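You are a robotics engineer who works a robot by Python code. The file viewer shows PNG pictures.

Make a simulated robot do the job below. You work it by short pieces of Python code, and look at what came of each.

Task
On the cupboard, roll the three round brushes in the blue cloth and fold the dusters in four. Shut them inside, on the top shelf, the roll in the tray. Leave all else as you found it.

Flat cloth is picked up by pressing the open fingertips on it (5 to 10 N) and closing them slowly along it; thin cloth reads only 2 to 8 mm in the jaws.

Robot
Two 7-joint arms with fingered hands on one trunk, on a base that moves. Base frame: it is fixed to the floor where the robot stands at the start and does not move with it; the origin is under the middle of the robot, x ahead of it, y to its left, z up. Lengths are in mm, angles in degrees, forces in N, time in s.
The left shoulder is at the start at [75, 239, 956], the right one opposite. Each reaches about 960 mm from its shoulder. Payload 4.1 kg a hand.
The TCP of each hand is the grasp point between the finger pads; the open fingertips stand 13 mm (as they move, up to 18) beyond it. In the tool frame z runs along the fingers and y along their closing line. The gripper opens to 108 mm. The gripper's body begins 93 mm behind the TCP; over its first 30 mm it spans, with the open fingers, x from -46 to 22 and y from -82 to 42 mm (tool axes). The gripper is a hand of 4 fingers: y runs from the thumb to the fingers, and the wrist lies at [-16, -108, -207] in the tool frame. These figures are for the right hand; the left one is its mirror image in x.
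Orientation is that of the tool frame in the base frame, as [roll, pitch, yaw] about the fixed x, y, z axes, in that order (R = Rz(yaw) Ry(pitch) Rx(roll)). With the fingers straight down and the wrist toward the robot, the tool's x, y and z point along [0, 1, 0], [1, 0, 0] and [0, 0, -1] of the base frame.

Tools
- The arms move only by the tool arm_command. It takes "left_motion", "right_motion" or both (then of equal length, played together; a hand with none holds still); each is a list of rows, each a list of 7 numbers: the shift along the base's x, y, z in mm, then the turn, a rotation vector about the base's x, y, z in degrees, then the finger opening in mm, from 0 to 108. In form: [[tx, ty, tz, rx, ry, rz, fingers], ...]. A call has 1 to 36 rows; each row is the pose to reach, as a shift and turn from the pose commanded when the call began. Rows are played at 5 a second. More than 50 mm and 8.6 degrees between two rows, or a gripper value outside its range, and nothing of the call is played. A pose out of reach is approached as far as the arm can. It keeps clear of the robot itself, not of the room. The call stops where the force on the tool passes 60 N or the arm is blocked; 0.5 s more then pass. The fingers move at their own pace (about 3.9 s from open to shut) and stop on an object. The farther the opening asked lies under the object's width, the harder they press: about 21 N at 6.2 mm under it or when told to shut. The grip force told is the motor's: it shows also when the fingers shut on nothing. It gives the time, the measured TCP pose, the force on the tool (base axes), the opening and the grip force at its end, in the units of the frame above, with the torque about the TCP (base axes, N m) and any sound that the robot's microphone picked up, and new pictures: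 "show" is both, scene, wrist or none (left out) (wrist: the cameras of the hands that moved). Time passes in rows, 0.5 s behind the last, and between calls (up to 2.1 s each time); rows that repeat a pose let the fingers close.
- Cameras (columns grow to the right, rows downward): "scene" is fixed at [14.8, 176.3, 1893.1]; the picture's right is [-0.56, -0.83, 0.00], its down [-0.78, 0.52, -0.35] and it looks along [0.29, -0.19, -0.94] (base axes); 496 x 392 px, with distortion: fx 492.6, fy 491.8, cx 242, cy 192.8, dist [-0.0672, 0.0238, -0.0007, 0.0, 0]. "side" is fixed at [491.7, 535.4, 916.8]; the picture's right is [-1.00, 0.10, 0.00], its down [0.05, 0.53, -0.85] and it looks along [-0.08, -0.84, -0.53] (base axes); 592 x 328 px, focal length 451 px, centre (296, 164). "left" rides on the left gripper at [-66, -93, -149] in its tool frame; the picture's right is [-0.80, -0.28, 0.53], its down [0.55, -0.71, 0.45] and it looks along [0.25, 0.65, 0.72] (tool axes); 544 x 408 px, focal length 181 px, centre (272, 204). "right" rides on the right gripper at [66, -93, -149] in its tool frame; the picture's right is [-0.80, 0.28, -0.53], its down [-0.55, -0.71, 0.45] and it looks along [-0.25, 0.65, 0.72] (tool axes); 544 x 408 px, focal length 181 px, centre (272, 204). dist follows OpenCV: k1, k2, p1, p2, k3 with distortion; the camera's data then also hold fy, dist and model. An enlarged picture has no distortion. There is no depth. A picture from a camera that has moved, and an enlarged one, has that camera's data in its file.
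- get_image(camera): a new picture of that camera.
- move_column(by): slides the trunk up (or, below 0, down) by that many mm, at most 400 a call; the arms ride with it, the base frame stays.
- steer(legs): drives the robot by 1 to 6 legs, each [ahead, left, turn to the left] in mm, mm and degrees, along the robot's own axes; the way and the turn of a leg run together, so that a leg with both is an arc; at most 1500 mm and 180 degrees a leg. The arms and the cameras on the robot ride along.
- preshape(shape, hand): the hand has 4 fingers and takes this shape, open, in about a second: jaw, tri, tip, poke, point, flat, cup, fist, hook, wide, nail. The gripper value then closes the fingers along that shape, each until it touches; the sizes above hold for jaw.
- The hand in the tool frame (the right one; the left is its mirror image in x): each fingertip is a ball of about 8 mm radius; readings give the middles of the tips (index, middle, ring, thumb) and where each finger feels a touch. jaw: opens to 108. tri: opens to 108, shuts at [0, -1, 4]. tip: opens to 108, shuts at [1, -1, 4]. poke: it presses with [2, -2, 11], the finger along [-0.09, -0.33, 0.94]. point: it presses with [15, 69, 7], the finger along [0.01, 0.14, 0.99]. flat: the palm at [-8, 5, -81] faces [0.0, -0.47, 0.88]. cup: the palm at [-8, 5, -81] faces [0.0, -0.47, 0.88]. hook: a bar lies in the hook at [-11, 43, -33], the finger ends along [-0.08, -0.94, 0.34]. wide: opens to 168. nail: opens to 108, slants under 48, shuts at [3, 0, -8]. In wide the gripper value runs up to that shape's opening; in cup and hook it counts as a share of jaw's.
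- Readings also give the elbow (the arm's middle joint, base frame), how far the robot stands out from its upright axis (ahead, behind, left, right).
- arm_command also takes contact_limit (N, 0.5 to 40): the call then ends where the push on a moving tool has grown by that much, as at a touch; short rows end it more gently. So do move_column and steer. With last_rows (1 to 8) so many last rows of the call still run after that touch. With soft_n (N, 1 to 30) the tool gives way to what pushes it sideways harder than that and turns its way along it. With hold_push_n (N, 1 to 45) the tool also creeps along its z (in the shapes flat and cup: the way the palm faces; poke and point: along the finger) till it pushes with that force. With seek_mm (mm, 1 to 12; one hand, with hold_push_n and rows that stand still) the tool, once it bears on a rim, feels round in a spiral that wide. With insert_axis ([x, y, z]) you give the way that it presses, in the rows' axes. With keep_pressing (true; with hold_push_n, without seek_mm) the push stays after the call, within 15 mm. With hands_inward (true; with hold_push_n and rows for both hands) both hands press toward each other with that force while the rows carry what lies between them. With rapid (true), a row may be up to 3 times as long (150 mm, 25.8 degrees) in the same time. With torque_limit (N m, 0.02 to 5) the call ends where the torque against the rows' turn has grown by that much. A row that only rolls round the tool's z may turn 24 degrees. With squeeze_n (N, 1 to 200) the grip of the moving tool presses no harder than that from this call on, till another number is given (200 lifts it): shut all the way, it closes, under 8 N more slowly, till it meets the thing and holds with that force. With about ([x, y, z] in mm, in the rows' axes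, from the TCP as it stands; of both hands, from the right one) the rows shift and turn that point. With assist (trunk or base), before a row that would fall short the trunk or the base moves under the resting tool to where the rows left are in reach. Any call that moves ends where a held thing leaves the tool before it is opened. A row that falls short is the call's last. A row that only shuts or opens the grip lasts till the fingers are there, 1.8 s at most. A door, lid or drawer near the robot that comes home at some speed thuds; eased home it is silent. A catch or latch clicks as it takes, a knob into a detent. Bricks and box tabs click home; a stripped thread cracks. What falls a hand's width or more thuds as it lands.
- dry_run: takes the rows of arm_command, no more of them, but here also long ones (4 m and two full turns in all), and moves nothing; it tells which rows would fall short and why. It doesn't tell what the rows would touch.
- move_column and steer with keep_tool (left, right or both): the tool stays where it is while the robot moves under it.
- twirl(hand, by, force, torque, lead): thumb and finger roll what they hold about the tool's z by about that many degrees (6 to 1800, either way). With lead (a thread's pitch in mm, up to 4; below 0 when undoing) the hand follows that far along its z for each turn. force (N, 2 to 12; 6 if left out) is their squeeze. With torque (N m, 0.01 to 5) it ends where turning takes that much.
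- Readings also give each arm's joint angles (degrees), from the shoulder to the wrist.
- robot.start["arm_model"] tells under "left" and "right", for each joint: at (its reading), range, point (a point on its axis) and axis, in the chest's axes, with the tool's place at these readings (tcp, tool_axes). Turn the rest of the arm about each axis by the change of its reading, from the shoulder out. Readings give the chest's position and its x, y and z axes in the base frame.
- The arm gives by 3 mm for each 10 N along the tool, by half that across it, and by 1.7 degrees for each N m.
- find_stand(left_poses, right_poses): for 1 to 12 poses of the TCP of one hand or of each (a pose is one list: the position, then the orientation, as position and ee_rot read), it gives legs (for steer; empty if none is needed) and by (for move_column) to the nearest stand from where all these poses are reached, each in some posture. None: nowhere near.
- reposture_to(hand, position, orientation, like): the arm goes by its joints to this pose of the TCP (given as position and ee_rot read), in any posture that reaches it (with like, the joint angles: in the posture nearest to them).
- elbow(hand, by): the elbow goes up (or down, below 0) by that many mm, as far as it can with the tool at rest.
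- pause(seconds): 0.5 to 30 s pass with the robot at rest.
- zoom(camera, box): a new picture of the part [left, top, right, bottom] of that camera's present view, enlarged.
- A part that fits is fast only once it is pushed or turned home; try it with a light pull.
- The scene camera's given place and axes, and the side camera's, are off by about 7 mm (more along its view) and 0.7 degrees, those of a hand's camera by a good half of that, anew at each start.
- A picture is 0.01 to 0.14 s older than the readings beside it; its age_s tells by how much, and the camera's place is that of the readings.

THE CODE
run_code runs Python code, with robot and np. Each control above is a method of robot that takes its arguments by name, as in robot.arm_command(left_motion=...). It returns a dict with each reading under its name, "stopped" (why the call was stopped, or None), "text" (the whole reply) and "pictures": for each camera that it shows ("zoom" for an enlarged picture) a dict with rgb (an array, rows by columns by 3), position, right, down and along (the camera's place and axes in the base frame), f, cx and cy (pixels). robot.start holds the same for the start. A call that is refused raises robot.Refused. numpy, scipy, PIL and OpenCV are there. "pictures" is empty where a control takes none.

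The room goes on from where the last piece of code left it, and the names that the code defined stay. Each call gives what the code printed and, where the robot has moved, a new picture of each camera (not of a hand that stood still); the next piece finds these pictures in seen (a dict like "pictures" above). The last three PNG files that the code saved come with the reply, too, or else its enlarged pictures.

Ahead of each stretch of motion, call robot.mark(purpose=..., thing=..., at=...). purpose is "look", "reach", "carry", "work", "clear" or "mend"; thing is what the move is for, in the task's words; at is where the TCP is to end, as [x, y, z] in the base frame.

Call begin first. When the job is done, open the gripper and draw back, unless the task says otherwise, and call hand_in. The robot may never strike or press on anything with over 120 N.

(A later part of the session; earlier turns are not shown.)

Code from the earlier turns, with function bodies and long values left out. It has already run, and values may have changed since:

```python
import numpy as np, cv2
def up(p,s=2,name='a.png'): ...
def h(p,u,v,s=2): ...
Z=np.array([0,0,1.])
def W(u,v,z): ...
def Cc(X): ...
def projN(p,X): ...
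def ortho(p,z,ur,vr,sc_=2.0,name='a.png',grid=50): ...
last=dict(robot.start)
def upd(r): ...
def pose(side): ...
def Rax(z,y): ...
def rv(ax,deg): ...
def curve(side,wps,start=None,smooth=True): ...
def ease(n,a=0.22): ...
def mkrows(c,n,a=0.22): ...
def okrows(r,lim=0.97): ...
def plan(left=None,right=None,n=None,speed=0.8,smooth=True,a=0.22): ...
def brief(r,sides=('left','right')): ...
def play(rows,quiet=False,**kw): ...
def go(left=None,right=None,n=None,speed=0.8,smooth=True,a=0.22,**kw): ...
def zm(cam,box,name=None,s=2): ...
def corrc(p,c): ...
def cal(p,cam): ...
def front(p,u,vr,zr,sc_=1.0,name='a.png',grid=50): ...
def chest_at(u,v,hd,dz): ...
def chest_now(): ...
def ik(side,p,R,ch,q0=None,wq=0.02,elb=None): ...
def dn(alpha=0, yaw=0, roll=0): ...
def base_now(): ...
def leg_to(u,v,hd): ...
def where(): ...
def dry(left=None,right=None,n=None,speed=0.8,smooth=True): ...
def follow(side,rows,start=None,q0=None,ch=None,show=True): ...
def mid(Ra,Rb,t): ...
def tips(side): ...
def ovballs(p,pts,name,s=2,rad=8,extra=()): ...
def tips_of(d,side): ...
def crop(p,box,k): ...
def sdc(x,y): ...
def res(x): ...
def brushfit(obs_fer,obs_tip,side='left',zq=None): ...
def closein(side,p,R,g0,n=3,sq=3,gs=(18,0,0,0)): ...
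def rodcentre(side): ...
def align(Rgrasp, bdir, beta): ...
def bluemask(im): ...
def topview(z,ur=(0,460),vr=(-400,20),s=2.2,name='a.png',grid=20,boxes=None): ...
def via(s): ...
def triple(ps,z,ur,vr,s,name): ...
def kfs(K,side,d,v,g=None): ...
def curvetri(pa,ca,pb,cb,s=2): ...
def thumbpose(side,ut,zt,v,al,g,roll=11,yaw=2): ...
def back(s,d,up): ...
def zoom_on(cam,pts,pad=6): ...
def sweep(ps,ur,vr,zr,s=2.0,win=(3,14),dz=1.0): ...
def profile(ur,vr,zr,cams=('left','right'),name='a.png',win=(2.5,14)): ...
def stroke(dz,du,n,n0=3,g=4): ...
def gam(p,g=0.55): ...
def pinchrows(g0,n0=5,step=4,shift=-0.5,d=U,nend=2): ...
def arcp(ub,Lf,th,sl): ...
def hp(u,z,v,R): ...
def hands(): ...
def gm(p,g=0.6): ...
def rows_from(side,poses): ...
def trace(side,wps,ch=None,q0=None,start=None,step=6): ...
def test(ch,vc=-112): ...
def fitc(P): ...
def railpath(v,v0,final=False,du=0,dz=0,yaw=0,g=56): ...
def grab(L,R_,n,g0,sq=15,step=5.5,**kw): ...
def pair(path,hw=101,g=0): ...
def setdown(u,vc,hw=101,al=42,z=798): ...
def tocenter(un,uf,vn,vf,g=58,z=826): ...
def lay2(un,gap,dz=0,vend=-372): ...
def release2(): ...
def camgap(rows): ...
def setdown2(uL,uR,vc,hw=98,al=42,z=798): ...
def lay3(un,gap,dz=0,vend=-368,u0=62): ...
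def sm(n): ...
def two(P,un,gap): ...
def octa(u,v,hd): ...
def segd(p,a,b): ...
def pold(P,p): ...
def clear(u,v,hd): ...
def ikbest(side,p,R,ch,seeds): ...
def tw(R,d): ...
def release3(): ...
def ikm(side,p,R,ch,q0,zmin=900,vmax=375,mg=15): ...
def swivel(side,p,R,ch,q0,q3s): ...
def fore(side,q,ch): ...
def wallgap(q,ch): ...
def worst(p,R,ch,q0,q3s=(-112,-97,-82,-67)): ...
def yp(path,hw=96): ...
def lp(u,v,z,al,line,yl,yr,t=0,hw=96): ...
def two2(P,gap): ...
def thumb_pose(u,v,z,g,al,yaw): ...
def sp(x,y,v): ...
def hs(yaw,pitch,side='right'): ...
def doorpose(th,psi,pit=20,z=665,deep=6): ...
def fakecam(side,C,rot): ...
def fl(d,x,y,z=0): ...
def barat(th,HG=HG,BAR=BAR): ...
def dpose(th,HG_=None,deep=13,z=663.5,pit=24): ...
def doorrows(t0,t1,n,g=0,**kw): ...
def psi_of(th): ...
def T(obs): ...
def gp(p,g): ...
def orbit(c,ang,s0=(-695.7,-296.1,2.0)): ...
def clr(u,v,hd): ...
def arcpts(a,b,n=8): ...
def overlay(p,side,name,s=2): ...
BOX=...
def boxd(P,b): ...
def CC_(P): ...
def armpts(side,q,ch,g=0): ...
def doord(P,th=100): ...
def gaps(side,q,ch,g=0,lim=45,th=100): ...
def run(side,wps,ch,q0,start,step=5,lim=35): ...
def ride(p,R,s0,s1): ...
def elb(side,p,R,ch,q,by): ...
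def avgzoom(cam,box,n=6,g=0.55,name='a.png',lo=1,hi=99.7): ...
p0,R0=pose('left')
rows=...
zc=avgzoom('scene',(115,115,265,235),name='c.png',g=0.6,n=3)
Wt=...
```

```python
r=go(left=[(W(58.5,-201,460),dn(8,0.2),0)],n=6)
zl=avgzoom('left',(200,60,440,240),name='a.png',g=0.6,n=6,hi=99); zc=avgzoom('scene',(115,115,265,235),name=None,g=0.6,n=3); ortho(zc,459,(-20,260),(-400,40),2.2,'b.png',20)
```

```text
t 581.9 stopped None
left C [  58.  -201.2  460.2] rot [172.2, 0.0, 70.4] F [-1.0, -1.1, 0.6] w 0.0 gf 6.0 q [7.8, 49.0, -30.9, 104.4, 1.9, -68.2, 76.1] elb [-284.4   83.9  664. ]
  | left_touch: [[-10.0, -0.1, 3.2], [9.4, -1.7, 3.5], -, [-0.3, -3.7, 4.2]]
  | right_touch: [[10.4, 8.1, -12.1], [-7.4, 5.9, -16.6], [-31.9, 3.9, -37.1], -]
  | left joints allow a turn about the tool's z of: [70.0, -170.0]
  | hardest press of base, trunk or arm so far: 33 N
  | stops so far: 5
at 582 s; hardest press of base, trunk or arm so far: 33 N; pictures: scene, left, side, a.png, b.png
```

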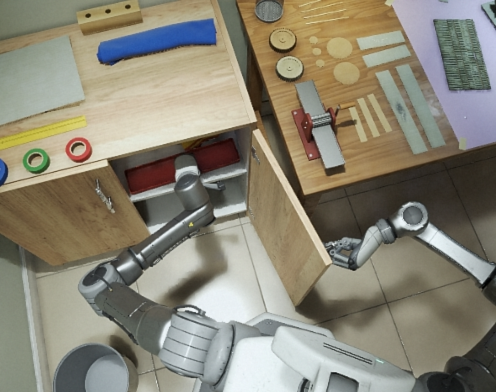

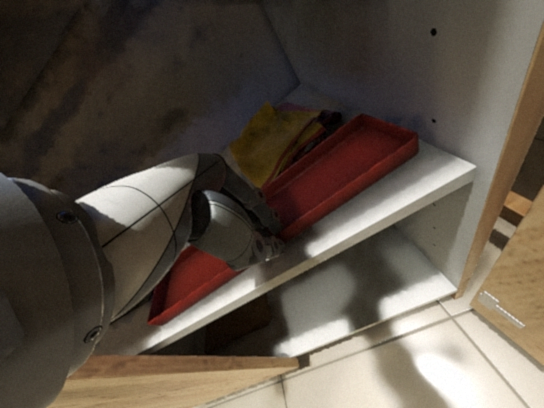

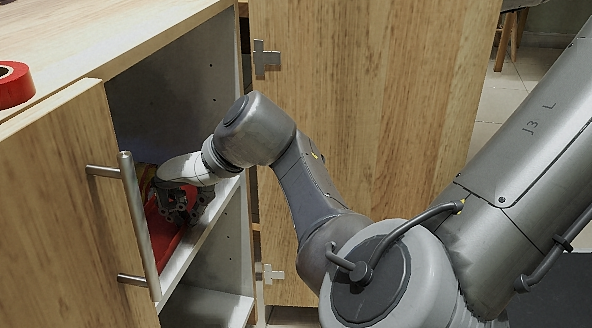

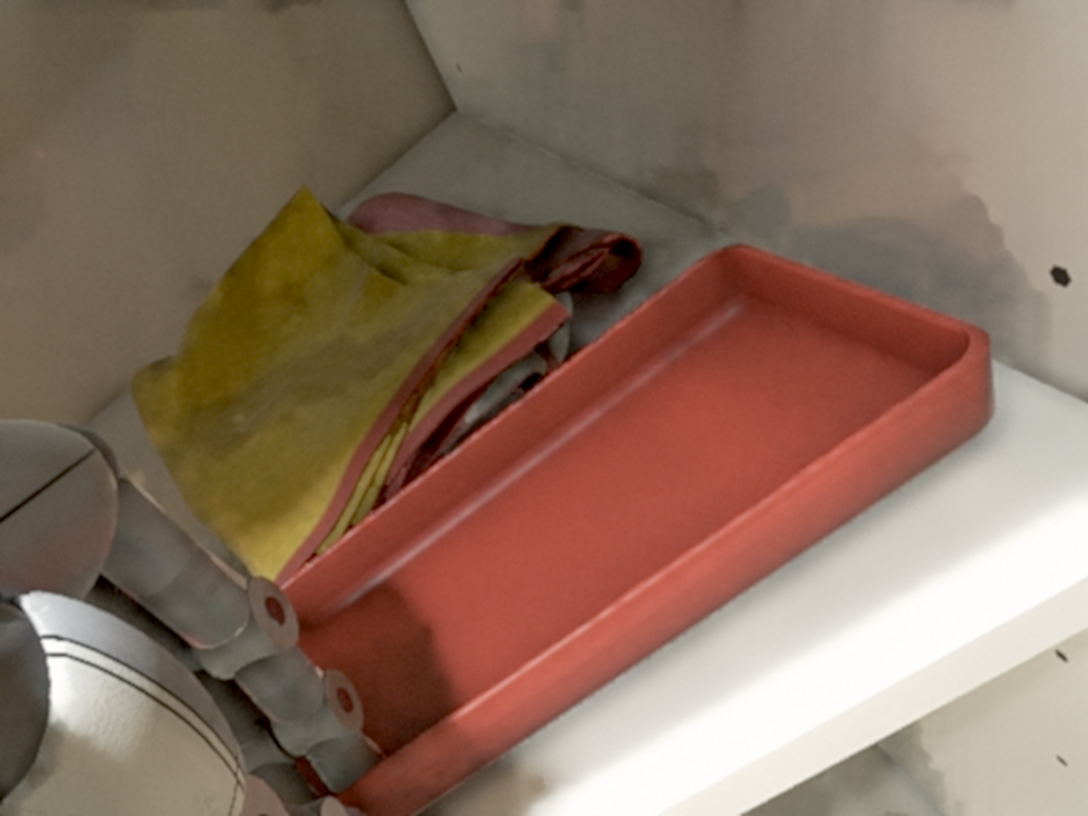

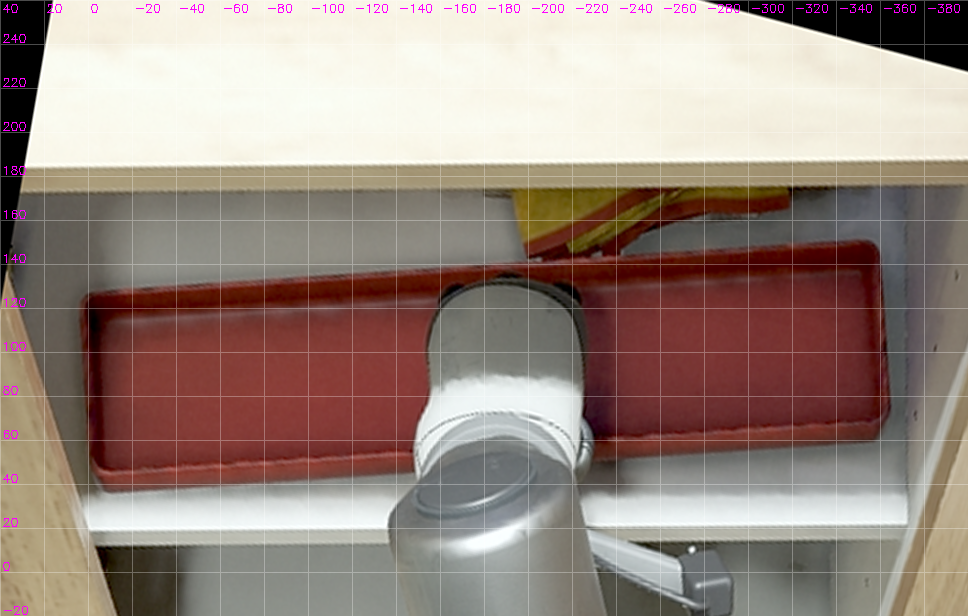

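```python
zl0=zl
robot.mark(purpose='clear',thing='tray',at=W(20,-165,560).round().tolist())
p0,R0=pose('left')
r=go(left=[(W(58,-201,461),dn(8,0.2),22),(W(58,-200,490),dn(8,0),34),(W(25,-160,550),dn(10,0),50)],n=11)
print(gaps('left',last['left_joint angles'],chest_now(),50,45))
pl,pr=hands(); up(gp(pl,0.6),2,'c.png')
```

```text
t 584.6 stopped None
left C [  25.4 -159.9  550.4] rot [170.2, 0.3, 69.9] F [0.8, -1.0, 0.3] w 47.2 gf 0.0 q [0.4, 58.4, -22.9, 121.8, 6.9, -75.0, 75.9] elb [-299.6  143.3  711. ]
  | right_touch: [[11.3, 7.8, -11.7], [-7.5, 5.7, -15.8], [-31.6, 4.4, -37.8], -]
  | left joints allow a turn about the tool's z of: [70.0, -50.0]
  | hardest press of base, trunk or arm so far: 33 N
  | stops so far: 5
[]
at 585 s; hardest press of base, trunk or arm so far: 33 N; pictures: scene, left, side, c.png
```

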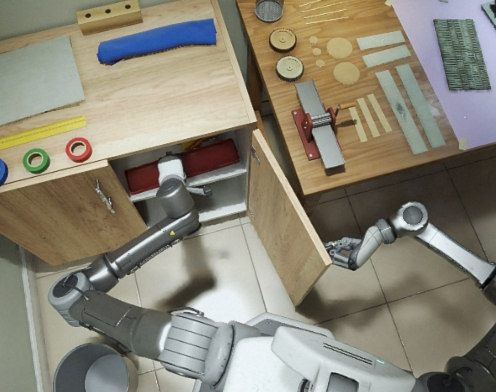

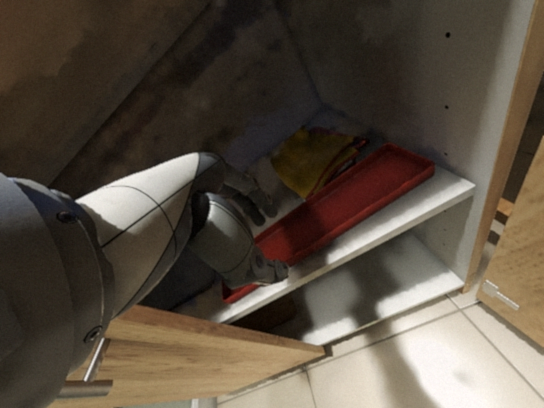

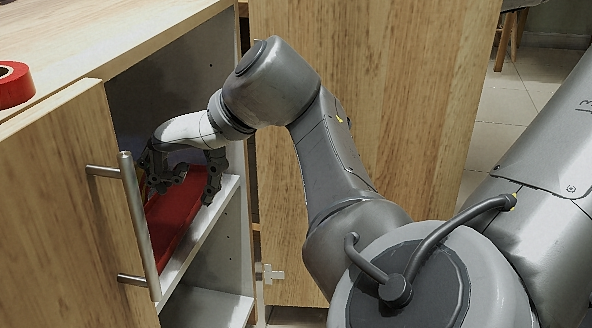

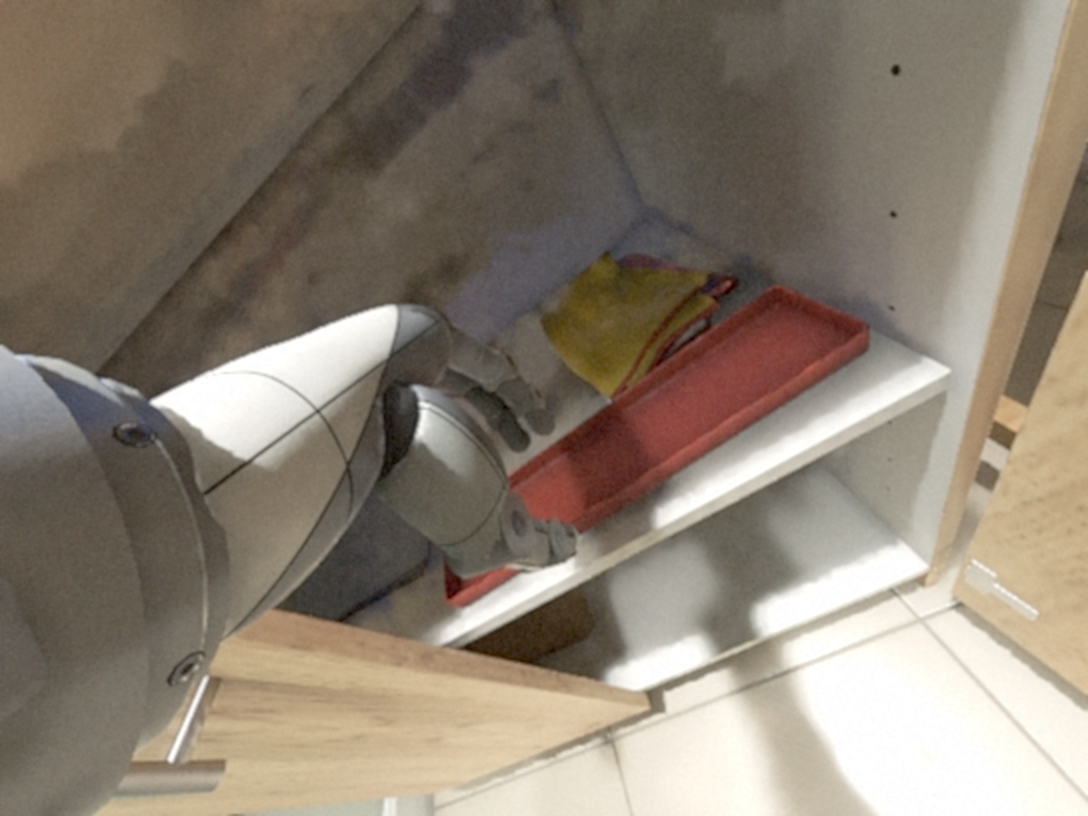

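```python
zl=avgzoom('left',(260,115,380,205),name='a.png',g=0.6,n=10,hi=99.5)
ortho(zl,460,(120,400),(-380,-80),3.0,'b.png',20)
zc=avgzoom('scene',(165,125,235,180),name='c.png',g=0.6,n=5,hi=70)
```

```text
at 585 s; hardest press of base, trunk or arm so far: 33 N; pictures: a.png, b.png, c.png
```

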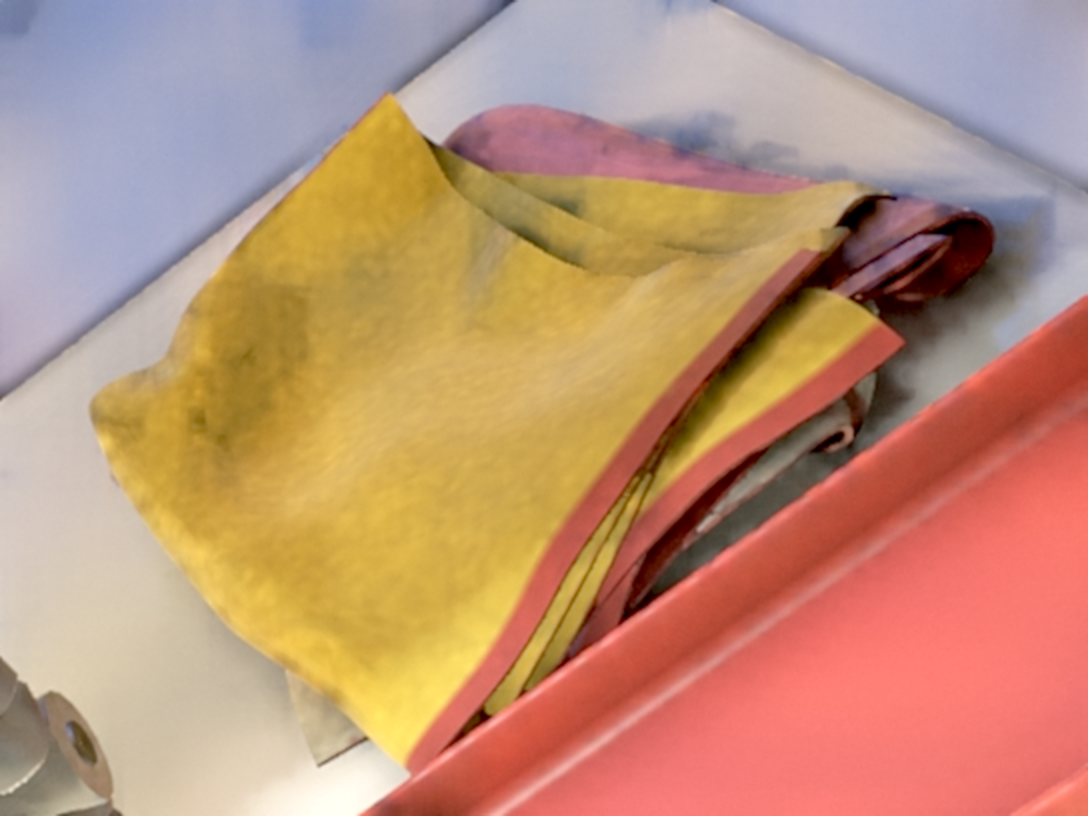

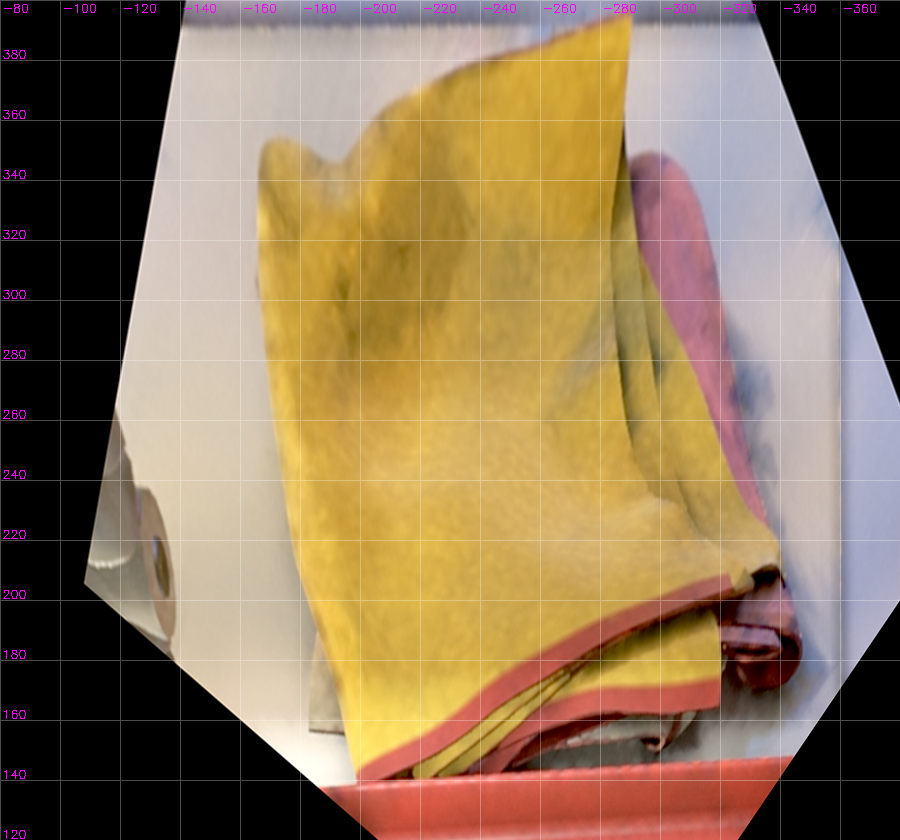

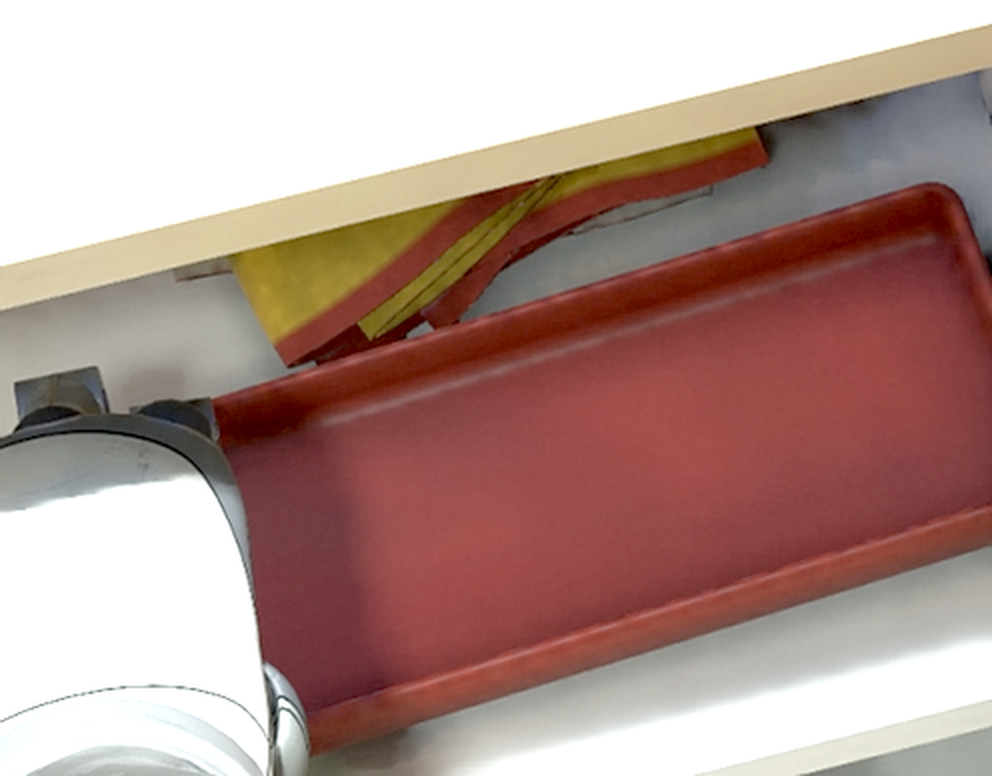

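```python
for nm,a,b in [('peak',(305,186),(390,94)),('yel low hem R',(569,316),(905,342)),('yel top hem R',(521,259),(815,250)),('far left',(133,385),(92,408)),('pink loop',(641,262),(993,245)),('yel hem L',(281,583),(411,772)),('pink far',(385,193),(520,104)),('white curl',(540,378),(848,440))]:
    print(nm,T([h(zl0,*a),h(zl,*b)]))
print(T([h(zc,768,162),h(zl,905,342)]),T([h(zc,177,280),h(zl,318,766)]),T([h(zc,712,193),h(zl,850,435)]),T([h(zc,288,367),h(zl,411,772)]))
z4=avgzoom('left',(325,140,385,185),name='a.png',g=0.5,n=12,hi=99.5)
```

```text
peak (array([ 321.9, -280.9,  492.4]), [0.1, 0.1])
yel low hem R (array([ 160.9, -317.9,  463.2]), [0.4, 0.4])
yel top hem R (array([ 188.7, -318.4,  472.3]), [0.2, 0.2])
far left (array([ 301. , -173.4,  482.7]), [0.6, 0.6])
pink loop (array([ 194.9, -351.8,  442.9]), [0.5, 0.5])
yel hem L (array([ 157.7, -198.9,  445.9]), [2.7, 2.7])
pink far (array([ 315.9, -306.5,  471. ]), [0.2, 0.2])
white curl (array([ 159.1, -302.2,  452.6]), [0.4, 0.4])
(array([ 164. , -318.9,  461. ]), [0.3, 0.3]) (array([ 181.2, -179.2,  438.6]), [0.6, 0.6]) (array([ 167.8, -305.3,  445.3]), [0.2, 0.2]) (array([ 143.6, -199.2,  456.5]), [0.5, 0.5])
at 585 s; hardest press of base, trunk or arm so far: 33 N; pictures: a.png
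```

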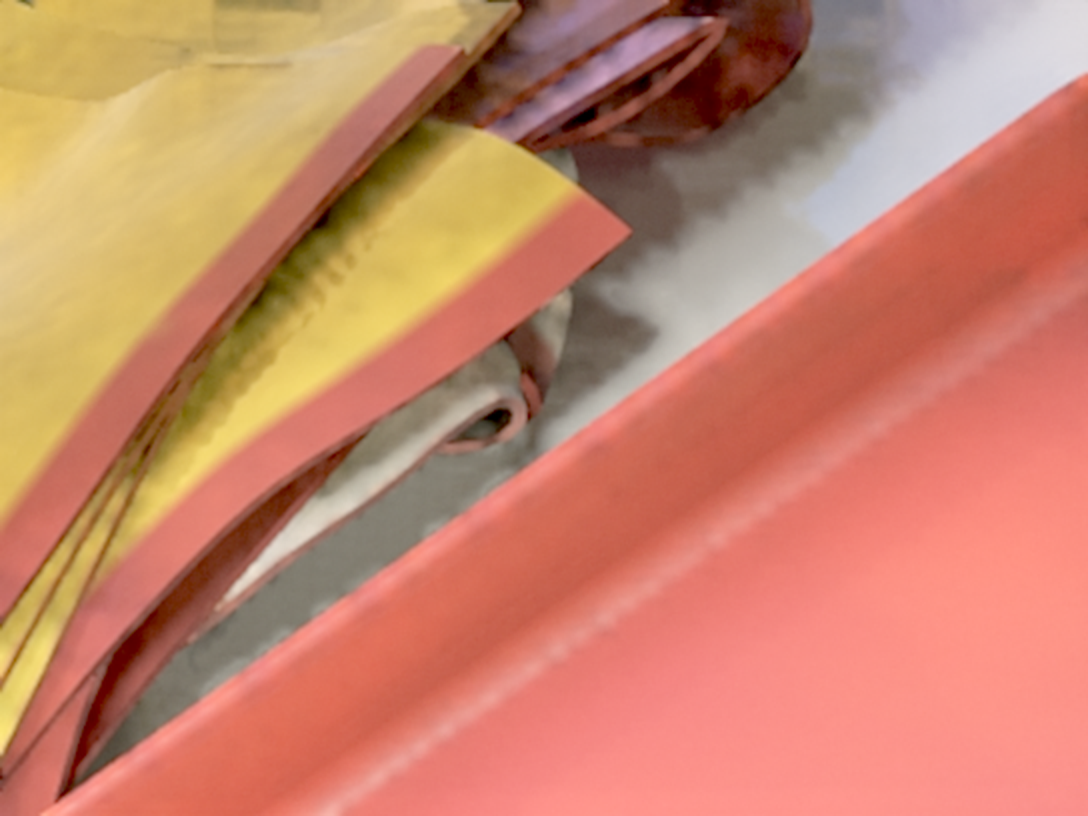

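```python
BOX['tray']=((45,-364,439),(150,4,459)); BOX['stack']=((150,-352,439),(325,-170,492))
st=(-672.8,-282.9,-31.2)
pOut=(W(-65,-175,640),dn(8,0),70)
qo=run('left',[pOut],chest_now(),last['left_joint angles'],pose('left'),lim=40)
for up_ in (170,210):
    ch=chest_at(*st,922-955.3+up_); print('up',up_)
    run('left',[(W(-40,-185,900),dn(8,0),80),(W(150,-192,890),dn(8,0),88),(W(322,-195,850),dn(8,0),88),(W(322,-195,799),dn(8,0),88),(W(315,-195,885),dn(8,0),30),(W(100,-192,885),dn(8,0),30),(W(-60,-189,870),dn(8,0),30),(W(-65,-189,700),dn(8,0),30),(W(-55,-189,550),dn(8,2),30),(W(40,-189,515),dn(8,4),30),(W(100,-187,462),dn(8,5),30)],ch,qo,(pOut[0]+Z*up_,pOut[1]),lim=30)
    print(ik('right',*pose('right'),ch,wq=0.05)[:4])
```

```text
[ -65. -175.  640.] [   0.   48.  -13.  143.    8. -102.   65.] e 0.2 el [-318.  110.  661.] wr [-201. -159.  830.] {}
up 170
   [ -40. -185.  900.] [  14.   50.   -5.  143.   22. -114.   63.] e 6.0 el [-244.   74.  863.] wr [-170. -169. 1089.] {}
   [ 150. -192.  890.] [ 27.  52.  -9. 108.  24. -92.  51.] e 0 el [-187.   35.  903.] wr [  14. -176. 1080.] {}
   [ 322. -195.  850.] [ 48.  47. -19.  60.  26. -66.  38.] e 0 el [-125.  -65.  959.] wr [ 186. -179. 1040.] {'fingers-rack': 27}
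   [ 322. -195.  799.] [ 46.  45. -20.  56.  24. -60.  39.] e 0 el [-133.  -70.  939.] wr [ 186. -179.  989.] {'fingers-rack': 12, 'thumb-top': -3, 'fingers-top': 12}
   [ 315. -195.  885.] [ 49.  49. -18.  64.  27. -70.  38.] e 0 el [-122.  -58.  970.] wr [ 179. -179. 1075.] {'thumb-top': 17, 'fingers-top': 25}
   [ 100. -192.  885.] [ 22.  51.  -7. 118.  23. -97.  54.] e 0 el [-208.   49.  885.] wr [ -36. -176. 1075.] {}
   [ -60. -189.  870.] [  10.   39.   -5.  143.   10. -114.   53.] e 12.0 el [-284.   35.  803.] wr [-187. -172. 1054.] {}
   [ -65. -189.  700.] [ -7.  33. -15. 130.  -8. -86.  57.] e 0 el [-402.   67.  765.] wr [-201. -173.  890.] {'fingers-top': 25}
   [ -55. -189.  550.] [-10.  26. -19. 106. -19. -63.  65.] e 0 el [-443.   45.  746.] wr [-191. -178.  740.] {}
   [  40. -189.  515.] [  1.  27. -17.  86. -15. -55.  66.] e 0 el [-372.    7.  748.] wr [ -97. -182.  705.] {}
   [ 100. -187.  462.] [ 11.  25. -18.  63. -16. -42.  70.] e 0 el [-323.  -39.  754.] wr [ -37. -183.  652.] {'thumb-tray': -11, 'fingers-tray': -6, 'thumb-shelf': 5, 'fingers-stack': -2, 'fingers-shelf': 13}
(array([ 38.3,  38.1, -73.7,  82.5, -47.5,  66.8,  -5.5]), 0.0, 0.0, array([-621.5, -811.5,  858.3]))
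up 210
   [ -40. -185.  900.] [   9.   50.   -9.  142.   16. -108.   64.] e 0 el [-271.   89.  891.] wr [-176. -169. 1090.] {}
   [ 150. -192.  890.] [ 24.  51. -11. 107.  22. -87.  53.] e 0 el [-200.   41.  929.] wr [  14. -176. 1080.] {}
   [ 322. -195.  850.] [ 46.  46. -20.  57.  25. -61.  39.] e 0 el [-131.  -66.  984.] wr [ 186. -179. 1040.] {'fingers-rack': 27}
   [ 322. -195.  799.] [ 45.  43. -22.  53.  23. -55.  40.] e 0 el [-138.  -75.  967.] wr [ 186. -179.  989.] {'fingers-rack': 12, 'thumb-top': -3, 'fingers-top': 12}
   [ 315. -195.  885.] [ 46.  48. -19.  62.  26. -66.  39.] e 0 el [-128.  -57.  993.] wr [ 179. -179. 1075.] {'thumb-top': 17, 'fingers-top': 25}
   [ 100. -192.  885.] [ 19.  50. -10. 116.  20. -92.  56.] e 0 el [-223.   56.  912.] wr [ -36. -176. 1075.] {}
   [ -60. -189.  870.] [   5.   44.  -11.  143.    9. -107.   61.] e 0 el [-301.   78.  858.] wr [-196. -173. 1060.] {}
   [ -65. -189.  700.] [ -8.  38. -21. 125.  -9. -80.  66.] e 0 el [-396.   93.  823.] wr [-201. -173.  890.] {'fingers-top': 25}
   [ -55. -189.  550.] [ -9.  30. -25.  99. -21. -58.  75.] e 0 el [-425.   57.  795.] wr [-191. -178.  740.] {}
   [  40. -189.  515.] [  3.  29. -24.  78. -17. -50.  76.] e 0 el [-356.   11.  795.] wr [ -97. -182.  705.] {}
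   [ 100. -187.  462.] [ 14.  26. -25.  52. -20. -35.  81.] e 0 el [-308.  -49.  799.] wr [ -37. -183.  652.] {'thumb-tray': -11, 'fingers-tray': -6, 'thumb-shelf': 5, 'fingers-stack': -2, 'fingers-shelf': 13}
(array([ 36.7,  35.2, -74.9,  75.8, -47.5,  68.1, -10.5]), 0.0, 0.0, array([-618.6, -795.5,  881.8]))
at 585 s; hardest press of base, trunk or arm so far: 33 N; pictures: none, as the robot has not moved
```

```python
robot.mark(purpose='reach',thing='brush roll',at=W(320,-195,799).round().tolist())
r=go(left=[(W(-62,-180,600),dn(10,0),47)],n=6)
r=upd(robot.move_column(by=245,keep_tool='right')); brief(r); where()
Wp=[(W(-10,-186,875),dn(10,0),60),(W(170,-193,880),dn(7,0),84),(W(300,-195,862),dn(5,0),90)]
q=run('left',Wp+[(W(320,-195,798),dn(5,0),90)],chest_now(),last['left_joint angles'],pose('left'),lim=30)
dry(Wp)
```

```text
t 586.5 stopped None
left C [ -61.5 -180.3  600.1] rot [169.7, -0.1, 70.4] F [0.4, -0.5, 2.0] w 47.9 gf 0.1 q [-1.6, 57.9, -24.8, 139.5, 2.8, -91.8, 79.3] elb [-310.7  147.8  706. ]
  | right_touch: [[11.0, 7.5, -11.9], [-7.1, 6.0, -16.4], [-32.0, 3.5, -39.0], -]
  | left joints allow a turn about the tool's z of: [80.0, -20.0]
  | hardest press of base, trunk or arm so far: 33 N
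  | stops so far: 5
t 590.8 stopped None
left C [ -61.5 -179.8  844.5] rot [169.7, -0.1, 70.4] F [-0.5, -1.3, 1.3] w 47.9 gf 0.0 q [-1.6, 58.3, -25.1, 139.6, 2.9, -91.7, 79.8] elb [-310.2  149.1  954. ]
right C [-321.5 -478.9  657.9] rot [180.0, 66.1, -142.1] F [1.5, 0.5, 5.0] w 0.0 gf 13.6 q [35.4, 32.4, -75.4, 69.5, -47.7, 69.5, -14.7] elb [-616.3 -779.6  902. ]
  | right_touch: [[11.5, 8.5, -11.7], [-5.8, 5.8, -16.8], [-32.4, 3.7, -38.8], -]
  | hardest press of base, trunk or arm so far: 33 N
  | stops so far: 5
base C [-672.  -282.6 1166.4] hd -31.2 [-106.0, 121.0, -51.0]
   [ -10. -186.  875.] [  5.  60. -21. 135.  12. -91.  77.] e 0 el [-271.  135.  971.] wr [-153. -170. 1060.] {}
   [ 170. -193.  880.] [ 26.  58. -23. 101.  26. -77.  62.] e 0 el [-191.   64.  997.] wr [  37. -177. 1072.] {}
   [ 300. -195.  862.] [ 44.  51. -30.  63.  32. -62.  46.] e 0 el [-133.  -35. 1025.] wr [ 174. -179. 1059.] {}
   [ 320. -195.  798.] [ 47.  45. -33.  47.  32. -50.  43.] e 0 el [-131.  -76. 1013.] wr [ 194. -179.  995.] {'thumb-top': -1, 'fingers-rack': 12, 'fingers-top': 8}
11 rows: every row is in reach
at 591 s; hardest press of base, trunk or arm so far: 33 N; pictures: scene, left, side
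```

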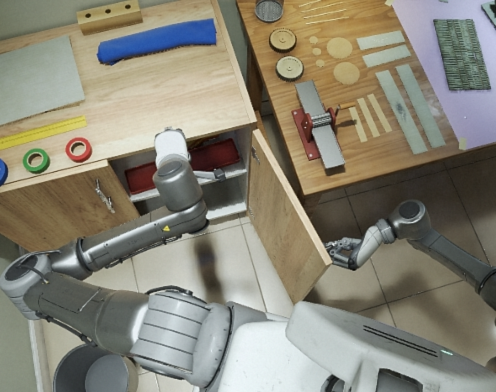

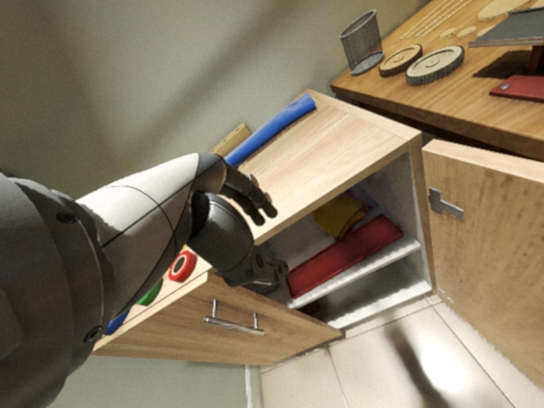

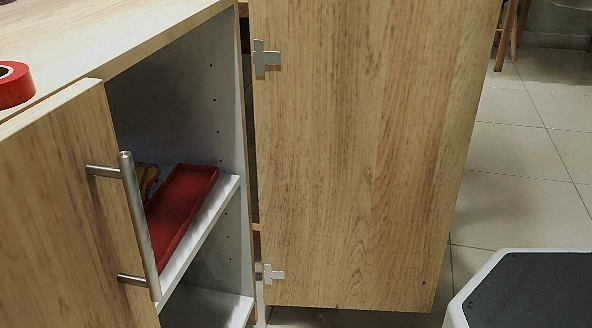

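```python
zs=avgzoom('side',(120,145,200,225),name='c.png',g=0.55,n=8,hi=80)
r=go(left=Wp,speed=0.7)
pl,pr=hands(); up(pl,2,'a.png'); ortho(pl,795,(220,440),(-400,0),2.4,'b.png',20); print([Cc(t).round() for t in tips('left')])
```

```text
t 594.0 stopped None
left C [ 300.  -194.7  862.3] rot [175.0, -0.1, 70.0] F [-0.1, -0.6, 0.3] w 91.4 gf 0.1 q [44.1, 51.4, -30.1, 64.2, 32.4, -62.0, 46.5] elb [-136.6  -30.6 1026. ]
  | right_touch: [[10.9, 7.8, -13.0], [-5.8, 5.5, -16.4], [-31.7, 4.2, -37.7], -]
  | left joints allow a turn about the tool's z of: [50.0, -60.0]
  | hardest press of base, trunk or arm so far: 33 N
  | stops so far: 5
[array([ 352., -205.,  863.]), array([ 351., -186.,  863.]), array([ 287., -168.,  920.]), array([ 249., -189.,  855.])]
at 594 s; hardest press of base, trunk or arm so far: 33 N; pictures: scene, left, side, c.png, a.png, b.png
```

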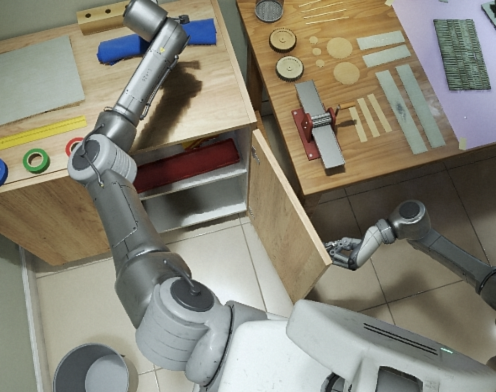

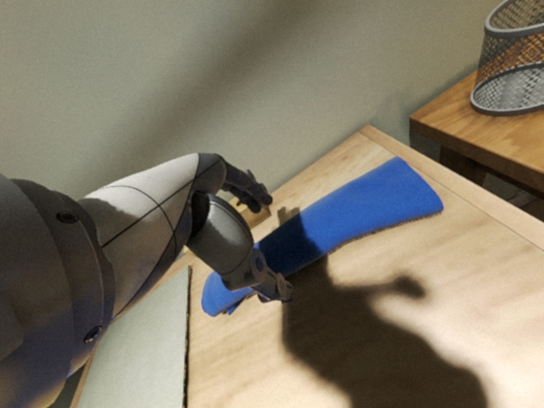

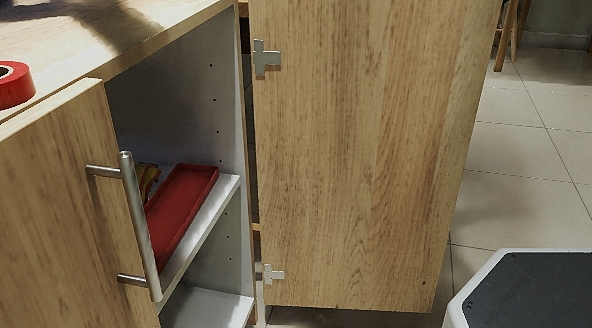

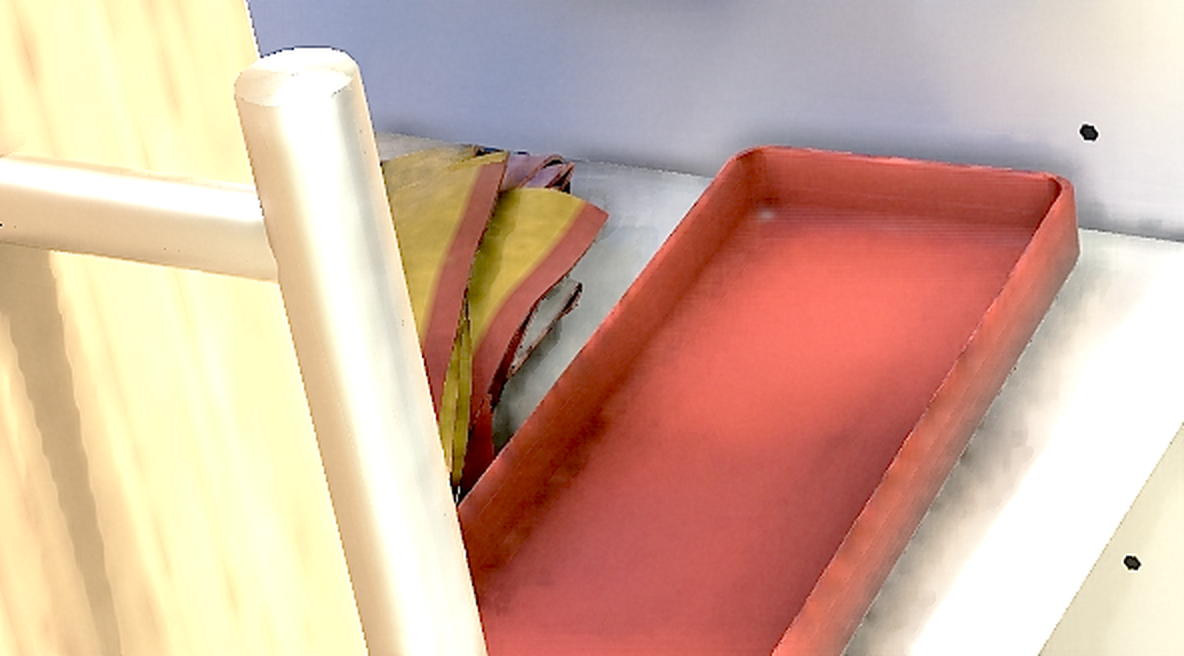

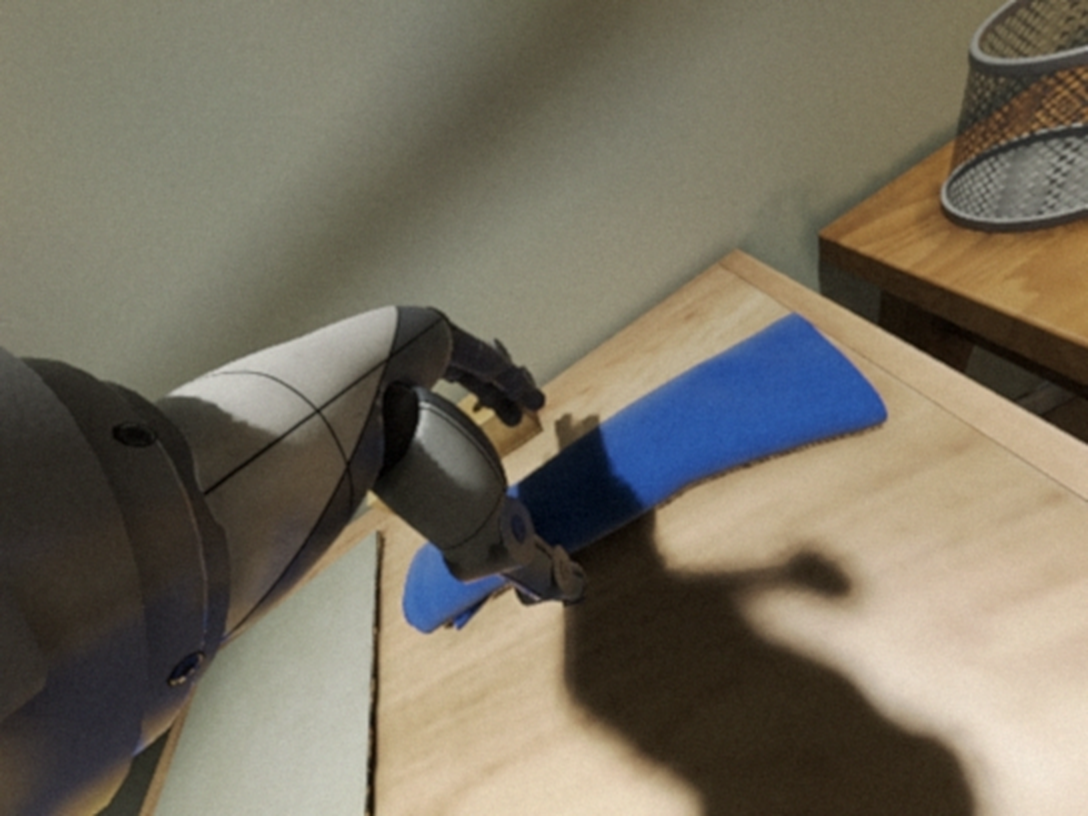

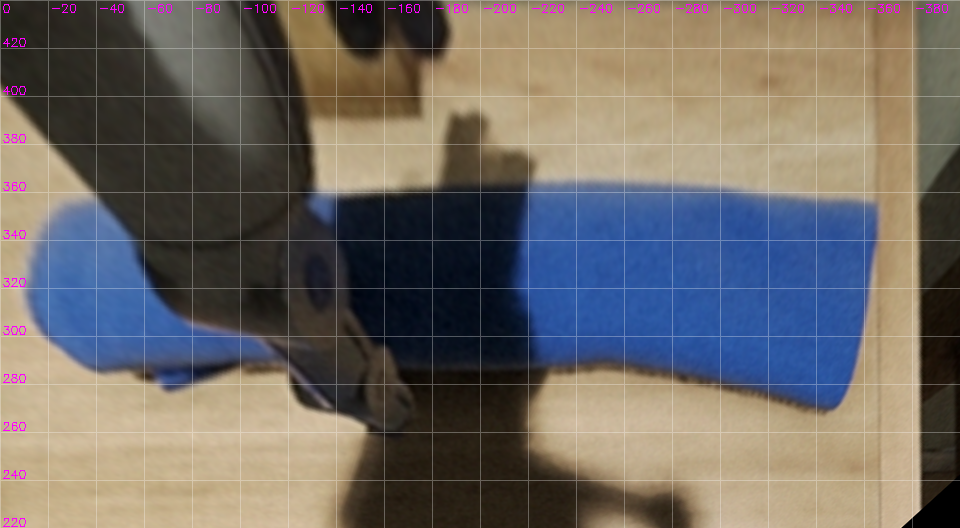

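```python
r=go(left=[(W(320,-195,835),dn(3,0),90),(W(321,-195,797.5),dn(2,0),90)],n=7,contact_limit=9)
print([Cc(t).round() for t in tips('left')])
if not r['stopped'] or Cc(pose('left')[0])[2]<802:
    r=play({'left':np.array([[0,0,0,0,0,0,0.]]*3)},squeeze_n=11)
    print([Cc(t).round() for t in tips('left')])
pl,pr=hands(); up(pl,2,'a.png'); zc=avgzoom('scene',(85,0,235,118),name='c.png',g=1,n=2)
```

```text
t 598.1 stopped None
left C [ 320.5 -194.5  798. ] rot [177.6, -0.2, 69.9] F [-1.0, -0.5, 0.7] w 91.4 gf 0.0 q [48.8, 44.7, -33.1, 45.1, 35.0, -52.3, 39.7] elb [-128.3  -82.9 1021. ]
  | right_touch: [[10.4, 8.4, -13.4], [-5.9, 5.7, -16.5], [-31.5, 4.5, -37.9], -]
  | left joints allow a turn about the tool's z of: [30.0, -30.0]
  | hardest press of base, trunk or arm so far: 33 N
  | stops so far: 5
[array([ 372., -205.,  796.]), array([ 372., -186.,  796.]), array([ 310., -167.,  856.]), array([ 269., -188.,  793.])]
t 602.5 stopped None
left C [ 320.5 -195.   798.6] rot [177.6, -0.2, 69.8] F [0.7, -1.0, 2.2] w 12.2 gf 11.0 q [48.9, 44.7, -33.1, 45.1, 35.0, -52.4, 39.6] elb [-128.   -83.9 1022. ]
  | left_mean force: [-0.25, -1.34, 0.43]
  | right_mean force: [-0.03, 0.74, 2.34]
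  | right_touch: [[10.9, 8.2, -12.9], [-6.5, 6.5, -15.5], [-32.1, 3.8, -38.4], -]
  | left joints allow a turn about the tool's z of: [30.0, -30.0]
  | hardest press of base, trunk or arm so far: 33 N
  | stops so far: 5
[array([ 326., -206.,  794.]), array([ 326., -186.,  795.]), array([ 311., -168.,  868.]), array([ 288., -192.,  793.])]
at 603 s; hardest press of base, trunk or arm so far: 33 N; pictures: scene, left, side, a.png, c.png
```

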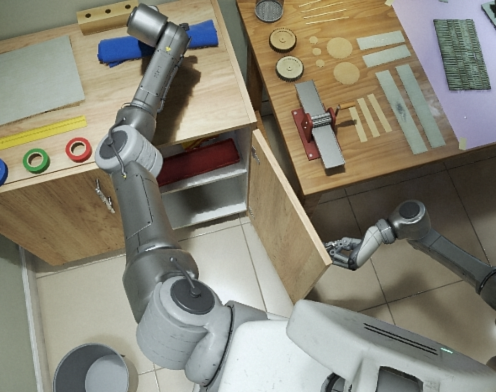

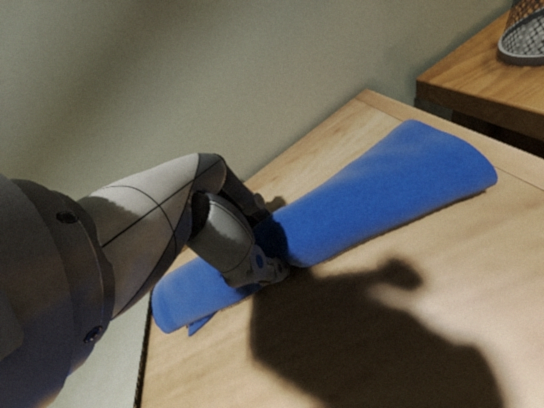

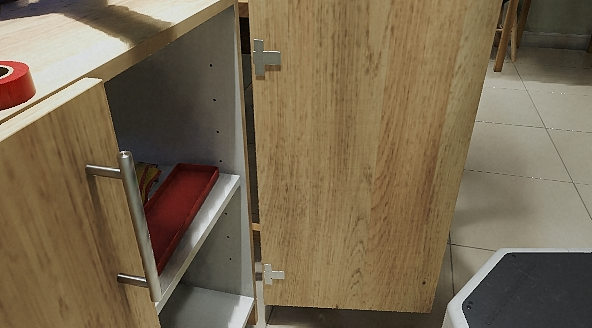

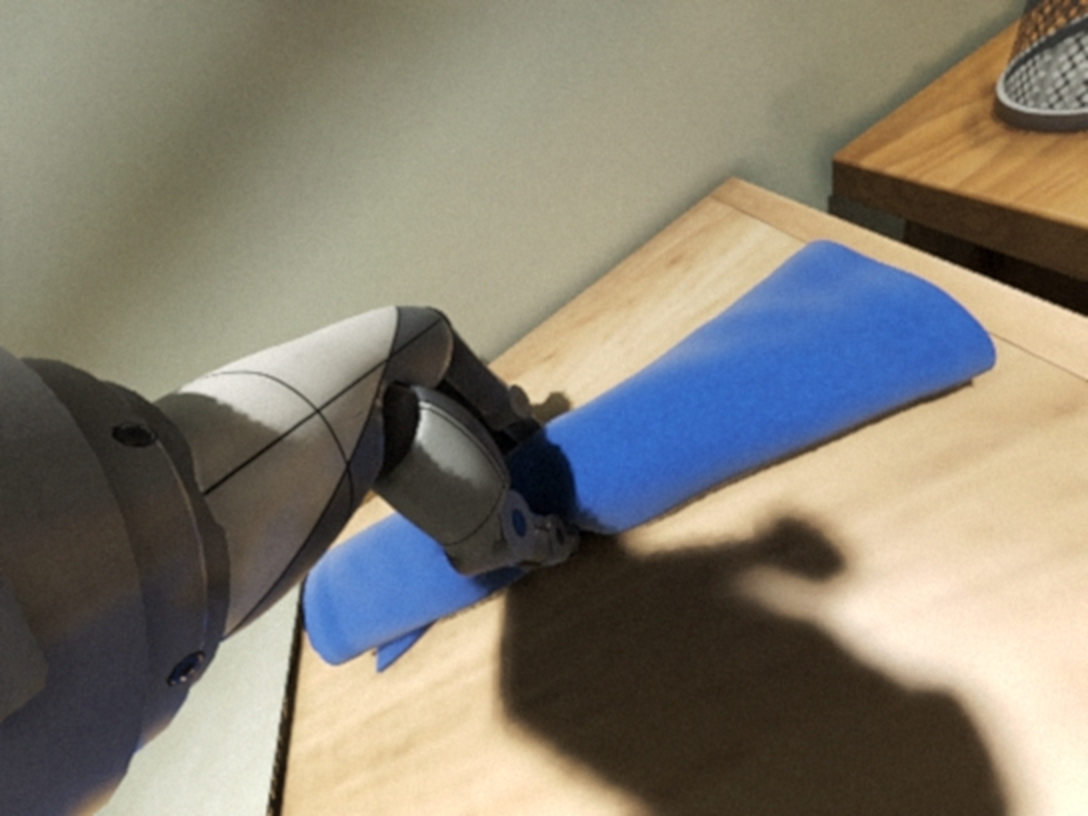

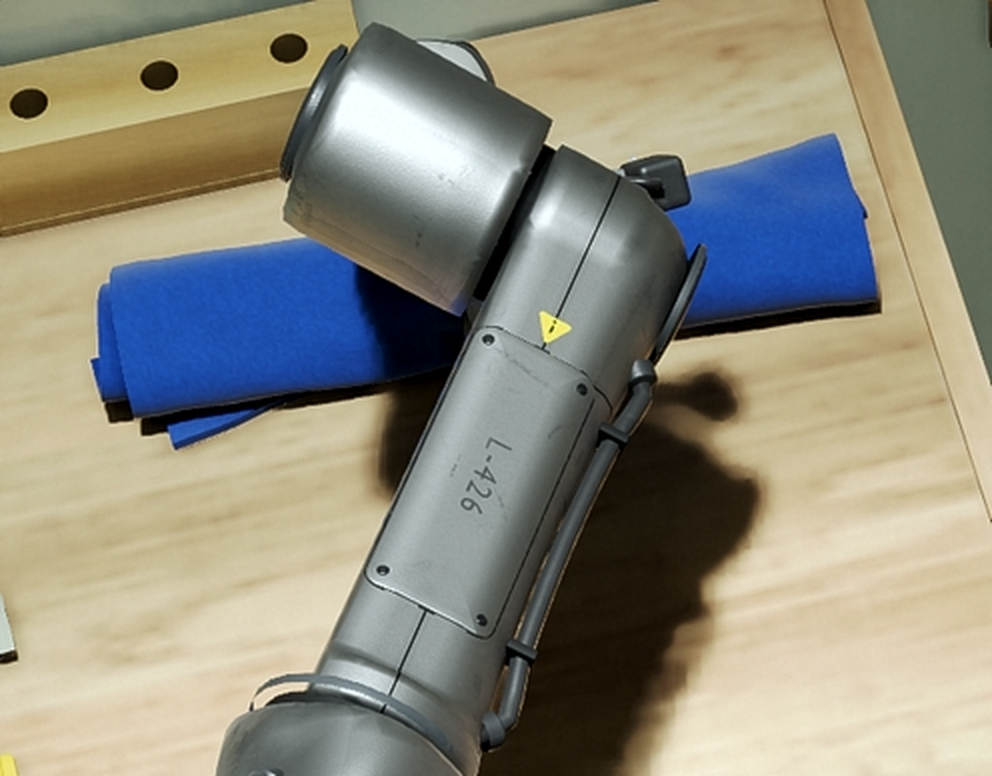

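```python
robot.mark(purpose='carry',thing='brush roll into the tray',at=W(110,-187,462).round().tolist())
r=go(left=[(W(321,-195,835),dn(3,0),0),(W(300,-194,888),dn(6,0),0)],n=9)
print([Cc(t).round() for t in tips('left')])
pl,pr=hands(); up(pl,2,'a.png'); zc=avgzoom('scene',(75,0,235,126),name='c.png',g=1,n=2); front(pl,290,(-400,0),(770,940),2.4,'b.png',20)
```

```text
t 605.1 stopped None
left C [ 299.9 -193.7  886.7] rot [174.4, 0.3, 70.4] F [-0.3, -0.1, -0.4] w 10.9 gf 11.4 q [44.6, 52.9, -29.4, 66.6, 33.0, -63.9, 47.1] elb [-134.6  -24.6 1036. ]
  | right_touch: [[10.7, 8.6, -12.7], [-6.5, 6.1, -16.1], [-32.2, 3.8, -38.1], -]
  | left joints allow a turn about the tool's z of: [60.0, -60.0]
  | hardest press of base, trunk or arm so far: 33 N
  | stops so far: 5
[array([ 304., -204.,  883.]), array([ 304., -184.,  883.]), array([ 289., -167.,  956.]), array([ 267., -191.,  880.])]
at 606 s; hardest press of base, trunk or arm so far: 33 N; pictures: scene, left, side, a.png, c.png, b.png
```

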